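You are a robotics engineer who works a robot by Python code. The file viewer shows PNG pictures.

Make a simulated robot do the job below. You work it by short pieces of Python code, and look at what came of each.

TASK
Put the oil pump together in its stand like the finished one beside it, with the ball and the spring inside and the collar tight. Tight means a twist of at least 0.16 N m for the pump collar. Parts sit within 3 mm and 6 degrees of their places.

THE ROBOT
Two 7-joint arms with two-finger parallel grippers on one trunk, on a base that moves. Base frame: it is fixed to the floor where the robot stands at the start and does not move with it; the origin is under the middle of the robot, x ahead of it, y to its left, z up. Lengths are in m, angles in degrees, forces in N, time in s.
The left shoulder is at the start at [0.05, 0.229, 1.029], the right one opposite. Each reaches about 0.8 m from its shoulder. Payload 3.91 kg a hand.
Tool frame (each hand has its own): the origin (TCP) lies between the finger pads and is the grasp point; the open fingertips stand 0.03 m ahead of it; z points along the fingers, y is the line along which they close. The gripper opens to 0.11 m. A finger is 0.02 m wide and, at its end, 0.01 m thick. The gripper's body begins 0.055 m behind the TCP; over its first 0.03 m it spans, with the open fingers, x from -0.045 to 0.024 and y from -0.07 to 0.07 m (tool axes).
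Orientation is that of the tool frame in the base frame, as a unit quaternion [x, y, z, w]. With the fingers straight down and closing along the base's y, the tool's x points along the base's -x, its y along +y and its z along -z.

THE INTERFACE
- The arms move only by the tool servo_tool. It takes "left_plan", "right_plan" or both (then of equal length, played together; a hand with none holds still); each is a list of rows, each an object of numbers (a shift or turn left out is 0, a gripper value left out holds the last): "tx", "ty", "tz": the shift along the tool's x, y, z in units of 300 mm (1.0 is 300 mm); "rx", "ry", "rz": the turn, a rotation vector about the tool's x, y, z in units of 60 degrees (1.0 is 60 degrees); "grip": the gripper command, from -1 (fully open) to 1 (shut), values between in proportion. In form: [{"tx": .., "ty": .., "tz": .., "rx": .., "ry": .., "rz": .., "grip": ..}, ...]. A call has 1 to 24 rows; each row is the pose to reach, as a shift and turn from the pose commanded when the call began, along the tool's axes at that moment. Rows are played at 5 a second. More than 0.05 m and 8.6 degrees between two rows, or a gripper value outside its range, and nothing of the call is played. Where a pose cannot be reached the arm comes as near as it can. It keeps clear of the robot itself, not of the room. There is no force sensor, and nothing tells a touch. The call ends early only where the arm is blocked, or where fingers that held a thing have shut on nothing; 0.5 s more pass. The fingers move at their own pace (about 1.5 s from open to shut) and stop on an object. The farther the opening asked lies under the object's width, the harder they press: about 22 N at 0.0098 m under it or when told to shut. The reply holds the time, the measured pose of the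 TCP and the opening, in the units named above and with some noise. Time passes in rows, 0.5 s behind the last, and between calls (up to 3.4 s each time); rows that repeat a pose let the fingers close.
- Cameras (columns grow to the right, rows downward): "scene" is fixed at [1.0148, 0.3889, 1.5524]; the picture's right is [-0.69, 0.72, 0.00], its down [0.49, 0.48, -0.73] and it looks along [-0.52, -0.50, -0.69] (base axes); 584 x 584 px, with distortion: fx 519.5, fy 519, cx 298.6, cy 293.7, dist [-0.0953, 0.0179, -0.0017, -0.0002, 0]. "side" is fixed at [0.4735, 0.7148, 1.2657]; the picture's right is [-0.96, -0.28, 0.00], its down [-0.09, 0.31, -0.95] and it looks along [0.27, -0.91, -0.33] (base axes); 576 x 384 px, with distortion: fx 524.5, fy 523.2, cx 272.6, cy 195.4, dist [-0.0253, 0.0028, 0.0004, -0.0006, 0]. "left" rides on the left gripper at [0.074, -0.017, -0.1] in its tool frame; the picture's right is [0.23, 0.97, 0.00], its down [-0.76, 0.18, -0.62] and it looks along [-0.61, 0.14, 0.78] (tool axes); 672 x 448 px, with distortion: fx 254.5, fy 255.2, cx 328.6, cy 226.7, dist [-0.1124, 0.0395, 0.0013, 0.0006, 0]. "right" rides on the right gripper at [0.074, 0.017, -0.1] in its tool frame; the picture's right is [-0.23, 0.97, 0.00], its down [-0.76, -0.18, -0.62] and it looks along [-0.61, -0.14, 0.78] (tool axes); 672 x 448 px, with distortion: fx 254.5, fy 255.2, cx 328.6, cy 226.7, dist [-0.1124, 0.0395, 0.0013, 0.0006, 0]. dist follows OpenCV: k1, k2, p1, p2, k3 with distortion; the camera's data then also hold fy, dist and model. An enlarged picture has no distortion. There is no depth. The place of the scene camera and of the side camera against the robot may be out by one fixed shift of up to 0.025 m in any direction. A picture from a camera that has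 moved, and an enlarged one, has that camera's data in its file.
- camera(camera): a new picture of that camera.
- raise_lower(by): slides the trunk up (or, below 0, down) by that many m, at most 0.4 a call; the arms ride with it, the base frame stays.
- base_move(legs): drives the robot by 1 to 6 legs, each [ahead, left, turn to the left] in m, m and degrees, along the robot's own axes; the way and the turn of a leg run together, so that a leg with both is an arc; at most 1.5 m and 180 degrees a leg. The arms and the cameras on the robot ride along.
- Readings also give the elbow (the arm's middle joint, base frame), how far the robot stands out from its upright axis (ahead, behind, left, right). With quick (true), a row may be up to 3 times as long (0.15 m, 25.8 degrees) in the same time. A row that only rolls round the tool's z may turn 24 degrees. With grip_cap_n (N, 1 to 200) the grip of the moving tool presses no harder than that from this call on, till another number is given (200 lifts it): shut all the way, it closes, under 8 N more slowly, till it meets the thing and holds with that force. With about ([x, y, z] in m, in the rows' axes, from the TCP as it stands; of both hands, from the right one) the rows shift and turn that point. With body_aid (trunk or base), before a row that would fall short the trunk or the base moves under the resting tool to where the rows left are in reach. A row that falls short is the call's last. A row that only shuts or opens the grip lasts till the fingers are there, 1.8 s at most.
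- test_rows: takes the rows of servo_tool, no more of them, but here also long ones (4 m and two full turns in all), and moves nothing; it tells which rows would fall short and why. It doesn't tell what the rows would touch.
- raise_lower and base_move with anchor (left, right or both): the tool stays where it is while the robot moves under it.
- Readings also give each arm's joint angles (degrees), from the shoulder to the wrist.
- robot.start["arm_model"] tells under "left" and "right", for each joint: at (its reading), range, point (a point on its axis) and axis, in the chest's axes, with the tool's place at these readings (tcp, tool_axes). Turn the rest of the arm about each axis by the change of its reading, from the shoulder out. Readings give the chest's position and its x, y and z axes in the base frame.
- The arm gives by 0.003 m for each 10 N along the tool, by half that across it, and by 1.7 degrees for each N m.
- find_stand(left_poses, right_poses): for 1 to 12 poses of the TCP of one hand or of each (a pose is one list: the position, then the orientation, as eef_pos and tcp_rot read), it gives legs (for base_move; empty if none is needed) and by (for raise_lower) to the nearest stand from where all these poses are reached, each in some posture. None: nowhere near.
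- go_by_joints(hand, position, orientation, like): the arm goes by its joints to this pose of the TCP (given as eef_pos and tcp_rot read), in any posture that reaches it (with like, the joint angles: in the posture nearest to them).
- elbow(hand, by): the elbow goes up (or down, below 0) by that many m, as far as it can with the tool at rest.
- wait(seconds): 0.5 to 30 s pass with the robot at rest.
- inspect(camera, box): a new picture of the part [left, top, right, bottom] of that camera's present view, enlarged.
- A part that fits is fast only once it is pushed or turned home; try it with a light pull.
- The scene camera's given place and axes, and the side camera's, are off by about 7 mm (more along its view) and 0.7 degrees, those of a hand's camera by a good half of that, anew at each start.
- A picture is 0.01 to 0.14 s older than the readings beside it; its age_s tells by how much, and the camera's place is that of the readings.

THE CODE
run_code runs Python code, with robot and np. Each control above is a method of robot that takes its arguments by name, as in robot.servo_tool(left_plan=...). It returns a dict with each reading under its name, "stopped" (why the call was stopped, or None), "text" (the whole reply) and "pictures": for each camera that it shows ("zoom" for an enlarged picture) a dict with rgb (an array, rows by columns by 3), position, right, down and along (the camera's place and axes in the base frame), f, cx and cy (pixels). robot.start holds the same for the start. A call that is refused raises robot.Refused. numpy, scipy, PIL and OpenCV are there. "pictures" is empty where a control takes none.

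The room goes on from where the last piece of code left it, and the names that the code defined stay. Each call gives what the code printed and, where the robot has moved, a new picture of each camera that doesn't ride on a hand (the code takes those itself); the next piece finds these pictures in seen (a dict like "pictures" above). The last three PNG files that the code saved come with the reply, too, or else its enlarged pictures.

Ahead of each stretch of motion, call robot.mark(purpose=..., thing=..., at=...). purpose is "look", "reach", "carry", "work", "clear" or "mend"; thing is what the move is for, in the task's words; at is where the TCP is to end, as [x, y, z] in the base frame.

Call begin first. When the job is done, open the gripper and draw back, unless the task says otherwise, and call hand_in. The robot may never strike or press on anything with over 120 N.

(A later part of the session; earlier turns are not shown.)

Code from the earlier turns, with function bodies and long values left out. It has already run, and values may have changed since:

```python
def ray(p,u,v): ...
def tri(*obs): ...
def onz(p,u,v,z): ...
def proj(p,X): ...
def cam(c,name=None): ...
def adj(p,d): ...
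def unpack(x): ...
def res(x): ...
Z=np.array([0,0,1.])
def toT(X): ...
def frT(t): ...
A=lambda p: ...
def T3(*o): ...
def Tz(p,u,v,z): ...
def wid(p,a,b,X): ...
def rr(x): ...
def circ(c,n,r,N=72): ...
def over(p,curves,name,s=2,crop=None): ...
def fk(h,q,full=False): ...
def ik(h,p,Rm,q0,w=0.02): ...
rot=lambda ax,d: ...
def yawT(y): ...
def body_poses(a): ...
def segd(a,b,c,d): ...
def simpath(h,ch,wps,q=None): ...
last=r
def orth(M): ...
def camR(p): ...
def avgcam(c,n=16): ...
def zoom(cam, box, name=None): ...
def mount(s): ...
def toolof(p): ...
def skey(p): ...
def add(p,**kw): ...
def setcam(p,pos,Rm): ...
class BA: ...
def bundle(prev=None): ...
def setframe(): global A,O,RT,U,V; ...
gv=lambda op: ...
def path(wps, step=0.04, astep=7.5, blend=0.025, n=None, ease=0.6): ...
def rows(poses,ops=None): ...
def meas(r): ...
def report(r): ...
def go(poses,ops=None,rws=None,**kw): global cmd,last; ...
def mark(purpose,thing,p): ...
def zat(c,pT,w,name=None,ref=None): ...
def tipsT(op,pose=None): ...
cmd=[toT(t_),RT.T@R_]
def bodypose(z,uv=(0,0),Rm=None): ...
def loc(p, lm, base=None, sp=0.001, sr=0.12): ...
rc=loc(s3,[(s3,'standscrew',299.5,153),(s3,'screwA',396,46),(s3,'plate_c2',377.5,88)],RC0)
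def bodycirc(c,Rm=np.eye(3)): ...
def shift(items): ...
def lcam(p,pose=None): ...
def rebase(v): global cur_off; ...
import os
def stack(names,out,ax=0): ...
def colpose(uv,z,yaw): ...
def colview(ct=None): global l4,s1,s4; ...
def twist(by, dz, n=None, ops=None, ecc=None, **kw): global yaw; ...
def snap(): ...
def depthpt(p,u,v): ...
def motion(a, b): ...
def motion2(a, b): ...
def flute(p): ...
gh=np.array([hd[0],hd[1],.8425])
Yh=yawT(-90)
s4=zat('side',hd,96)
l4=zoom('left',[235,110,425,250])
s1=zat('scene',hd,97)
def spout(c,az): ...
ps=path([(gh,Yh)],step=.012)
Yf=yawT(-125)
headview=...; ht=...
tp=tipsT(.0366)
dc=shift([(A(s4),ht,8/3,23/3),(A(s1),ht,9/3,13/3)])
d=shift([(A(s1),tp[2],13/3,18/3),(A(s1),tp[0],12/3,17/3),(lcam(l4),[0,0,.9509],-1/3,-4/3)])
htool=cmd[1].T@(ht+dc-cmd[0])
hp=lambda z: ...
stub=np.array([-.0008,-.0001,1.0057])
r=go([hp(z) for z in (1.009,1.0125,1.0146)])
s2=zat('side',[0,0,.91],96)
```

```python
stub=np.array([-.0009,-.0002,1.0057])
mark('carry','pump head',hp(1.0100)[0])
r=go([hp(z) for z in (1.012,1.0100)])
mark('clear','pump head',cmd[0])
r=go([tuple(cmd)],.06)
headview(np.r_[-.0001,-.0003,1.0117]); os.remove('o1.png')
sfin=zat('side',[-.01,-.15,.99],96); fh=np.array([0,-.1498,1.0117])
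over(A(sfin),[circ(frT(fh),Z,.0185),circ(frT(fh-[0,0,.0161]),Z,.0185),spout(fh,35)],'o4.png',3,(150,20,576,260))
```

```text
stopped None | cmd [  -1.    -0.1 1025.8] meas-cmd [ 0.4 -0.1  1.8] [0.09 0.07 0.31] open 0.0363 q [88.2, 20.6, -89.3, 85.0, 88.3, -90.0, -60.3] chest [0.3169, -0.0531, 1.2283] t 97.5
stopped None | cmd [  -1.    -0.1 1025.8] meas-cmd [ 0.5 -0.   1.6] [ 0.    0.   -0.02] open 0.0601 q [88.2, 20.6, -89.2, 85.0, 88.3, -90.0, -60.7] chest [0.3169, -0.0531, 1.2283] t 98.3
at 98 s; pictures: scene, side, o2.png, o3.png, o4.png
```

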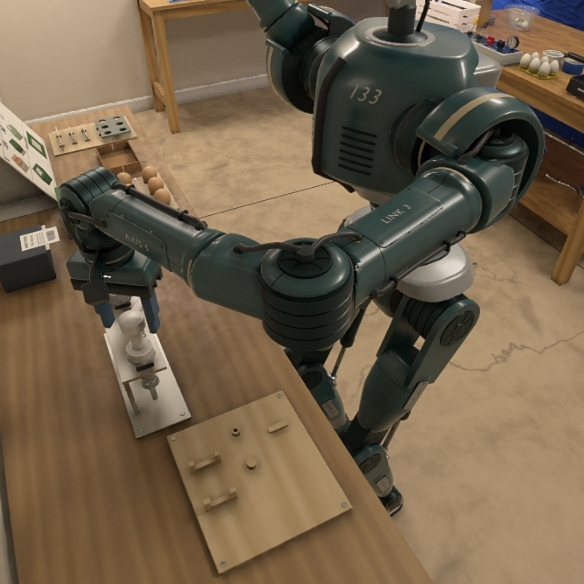

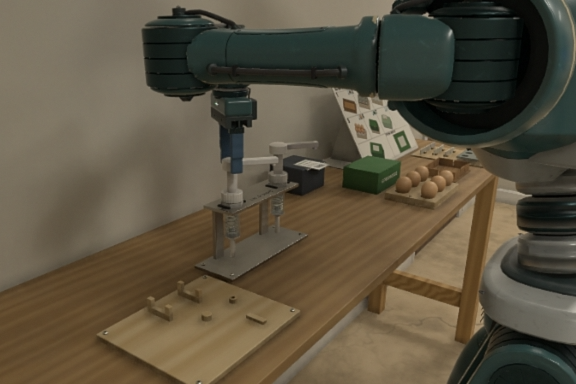

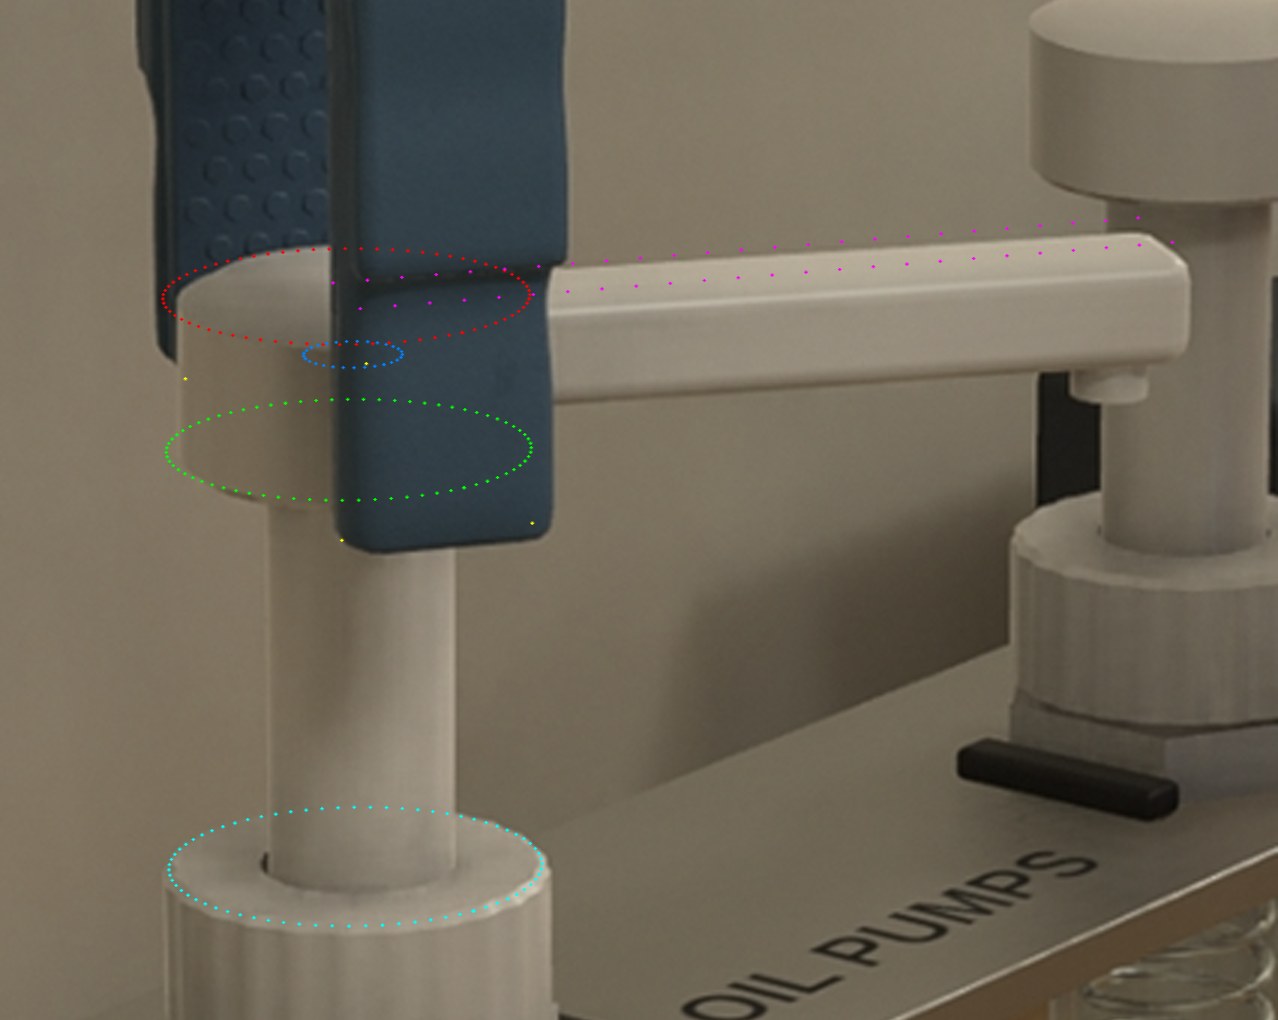

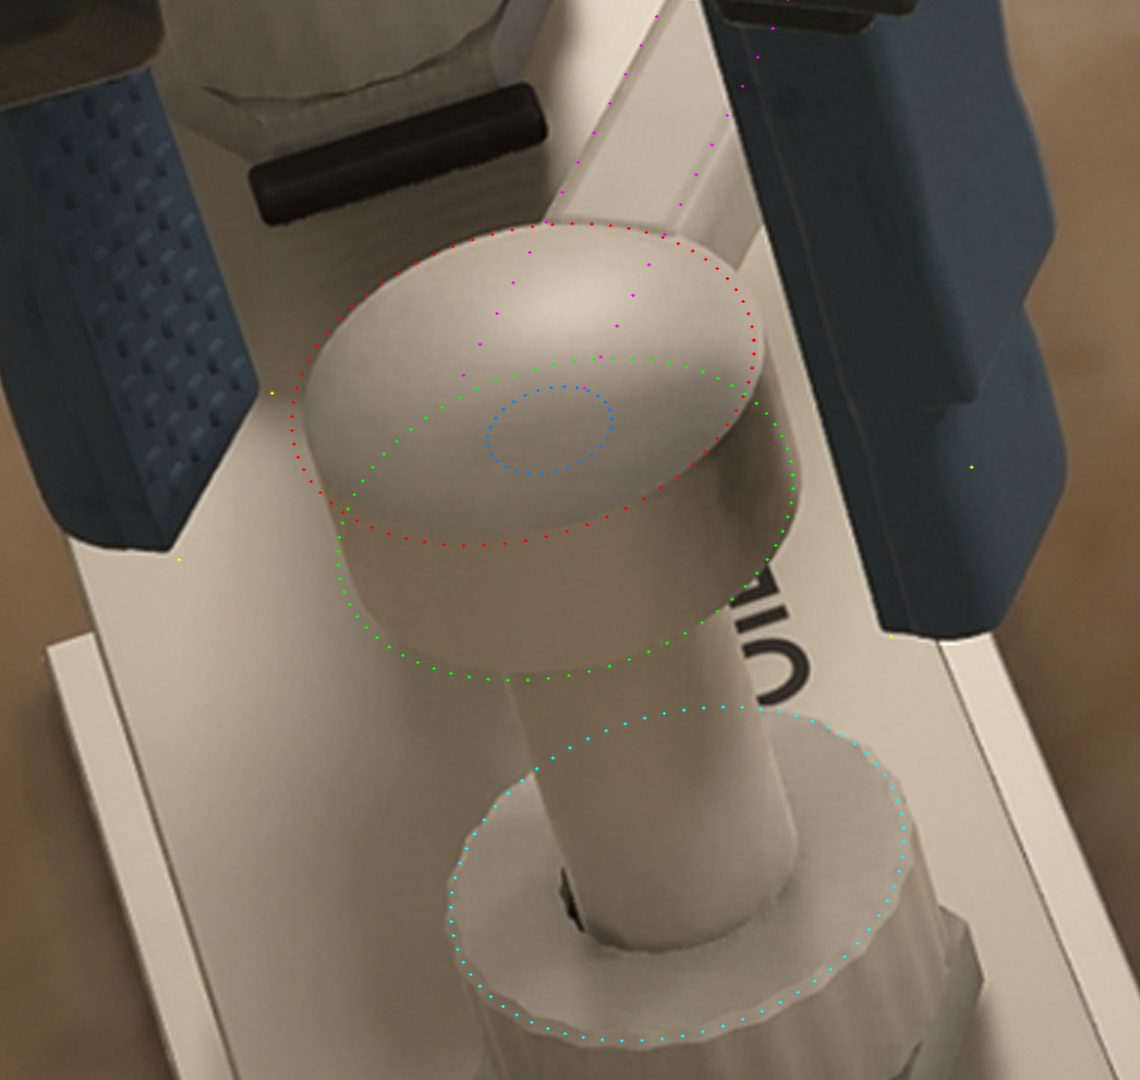

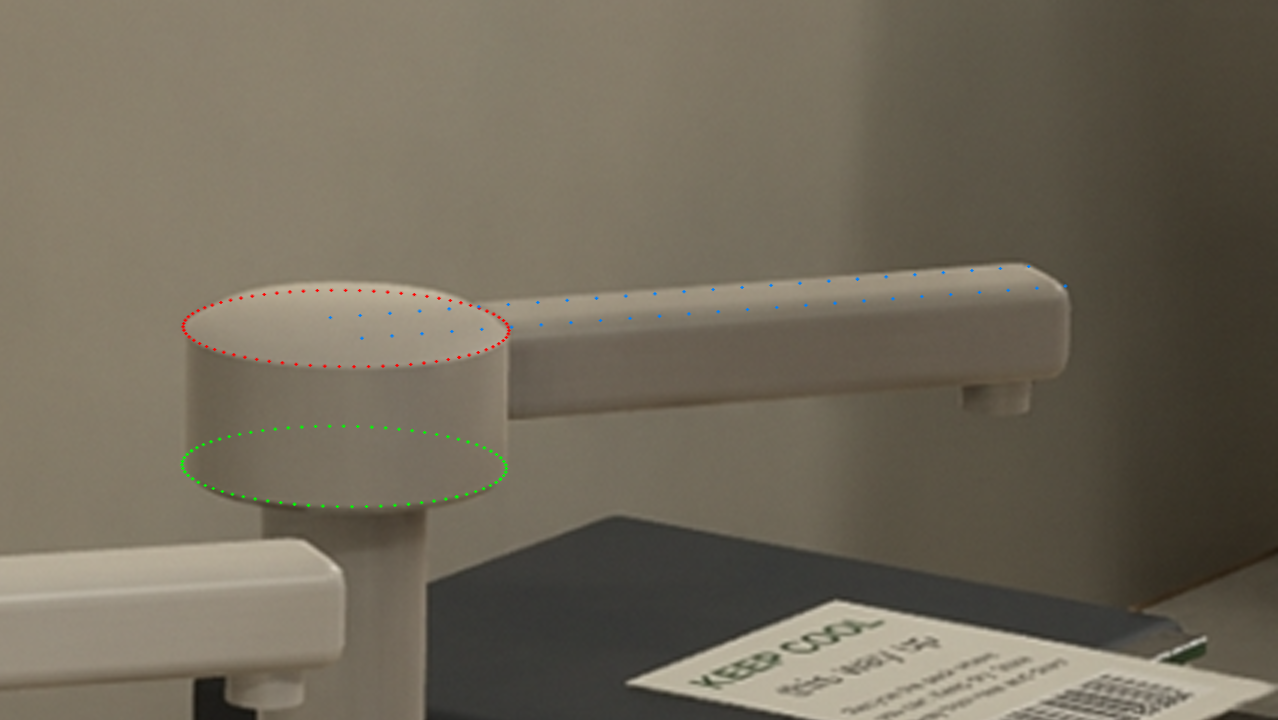

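```python
end=np.array([-.09,.06,1.17])
ps=path([(cmd[0]+[0,0,.06],Yf),(end,Yf)])
t=robot.test_rows(left_plan=rows(ps,.11))['text']; print(t); assert t=='every row is in reach'
mark('clear','oil pump',end)
r=go(ps,.11)
s2=zat('side',[-.01,-.07,.925],210,'z1.png')
s4=zat('side',[-.01,0,.975],96); s3=zoom('right',[330,92,452,175])
ht=np.array([-.0001,-.0003,1.0117])
cs=[circ(frT(ht),Z,.0185),circ(frT(ht-[0,0,.0161]),Z,.0185),spout(ht,35),circ(frT([-.0001,-.0003,.9509]),Z,.0192),bodycirc([0,0,.925])[3]]
over(A(s4),cs,'o1.png',2); over(setcam(s3,*rc),cs,'o2.png',2)
```

```text
every row is in reach
stopped None | cmd [ -90.   60. 1170.] meas-cmd [0.5 0.5 2.3] [-0.18 -0.14 -0.16] open 0.1097 q [103.1, 35.7, -81.2, 107.2, 105.2, -102.2, -51.1] chest [0.3166, -0.052, 1.2305] t 100.0
at 100 s; pictures: scene, side, z1.png, o1.png, o2.png
```

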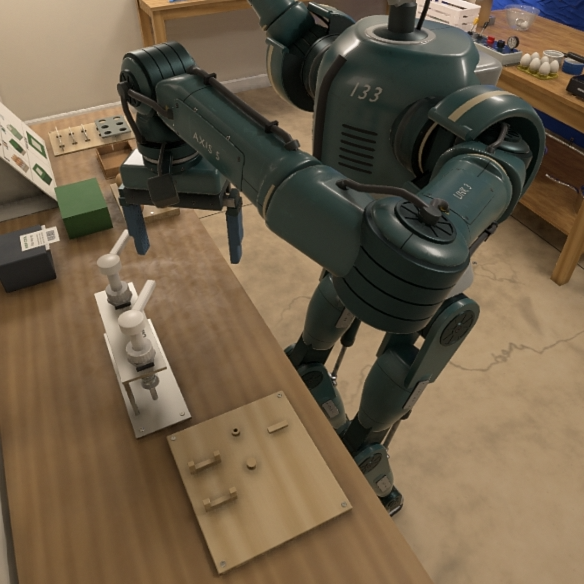

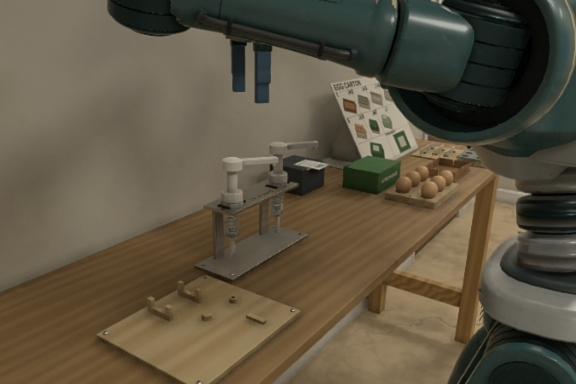

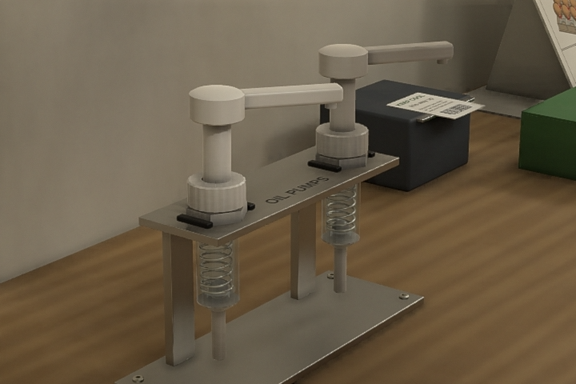

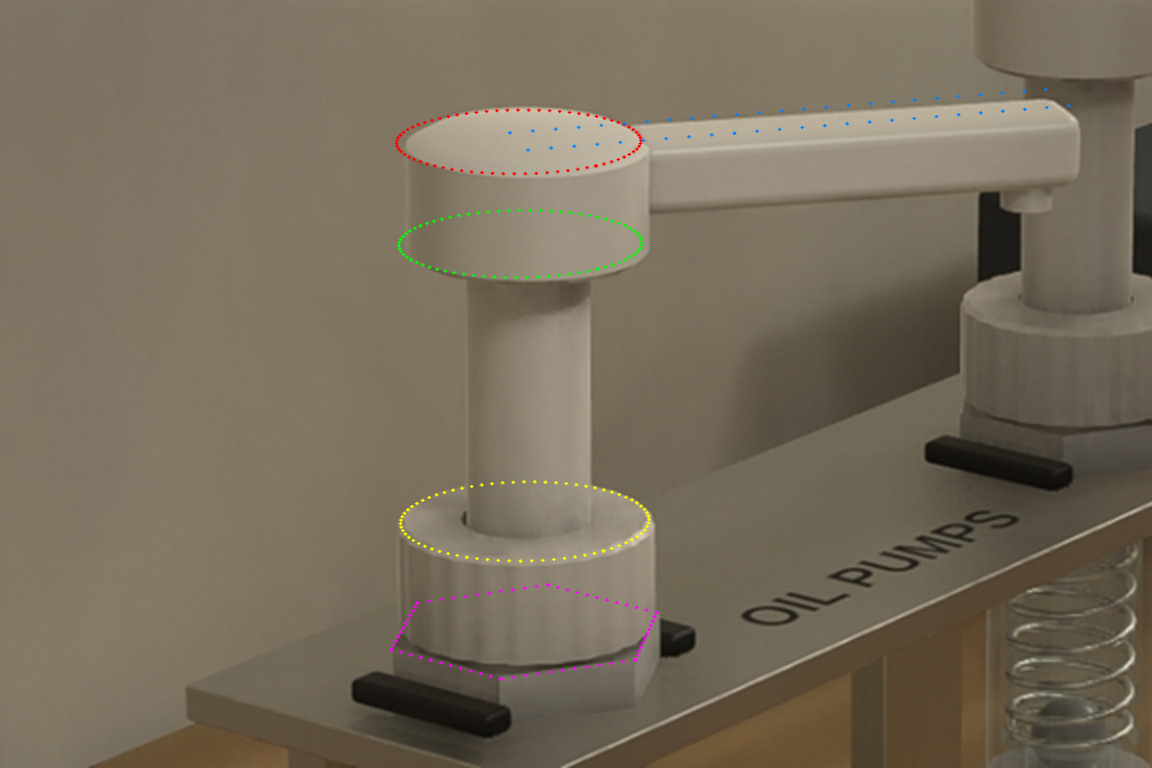

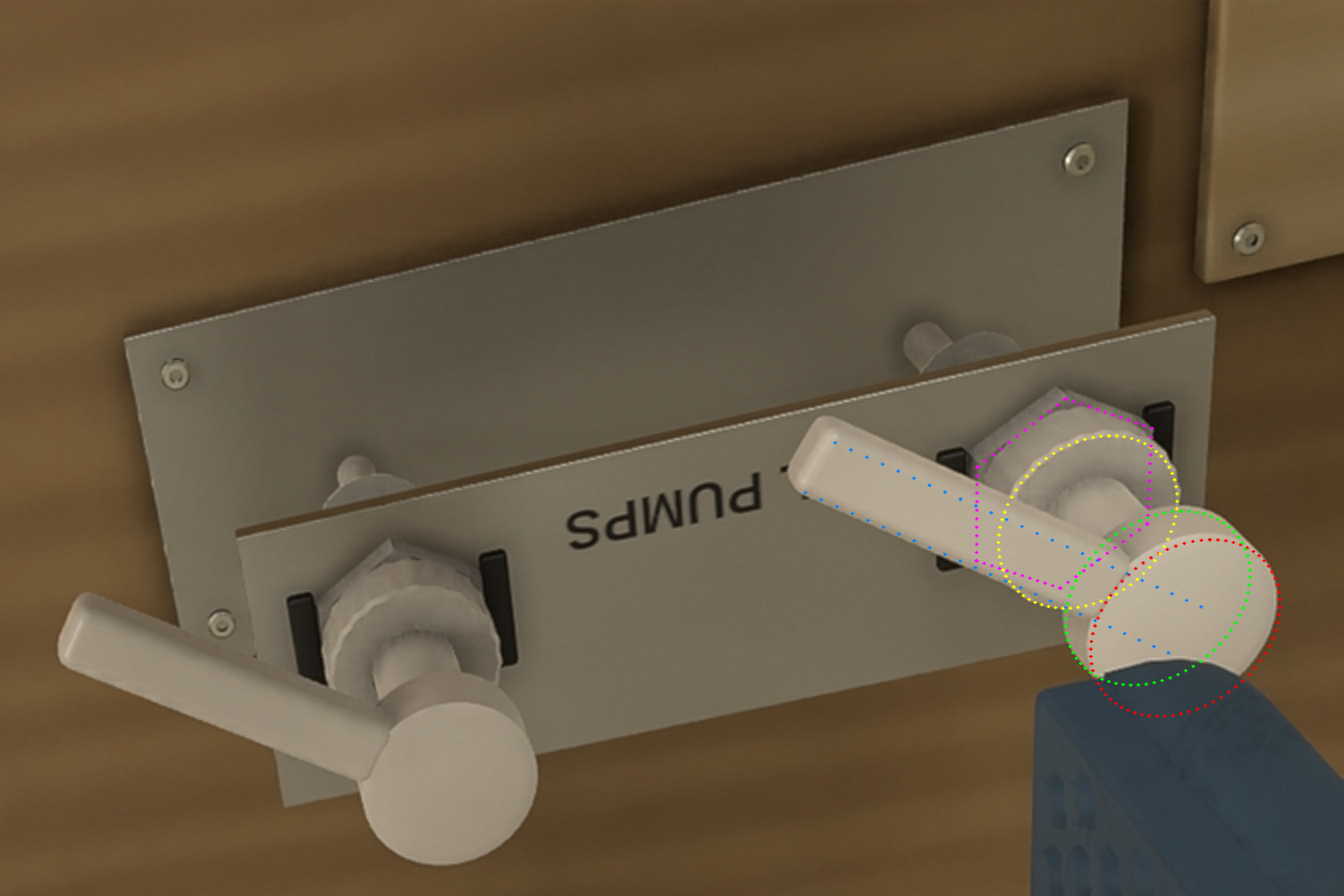

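Request:
hand_in()

```text
Handed in.
```

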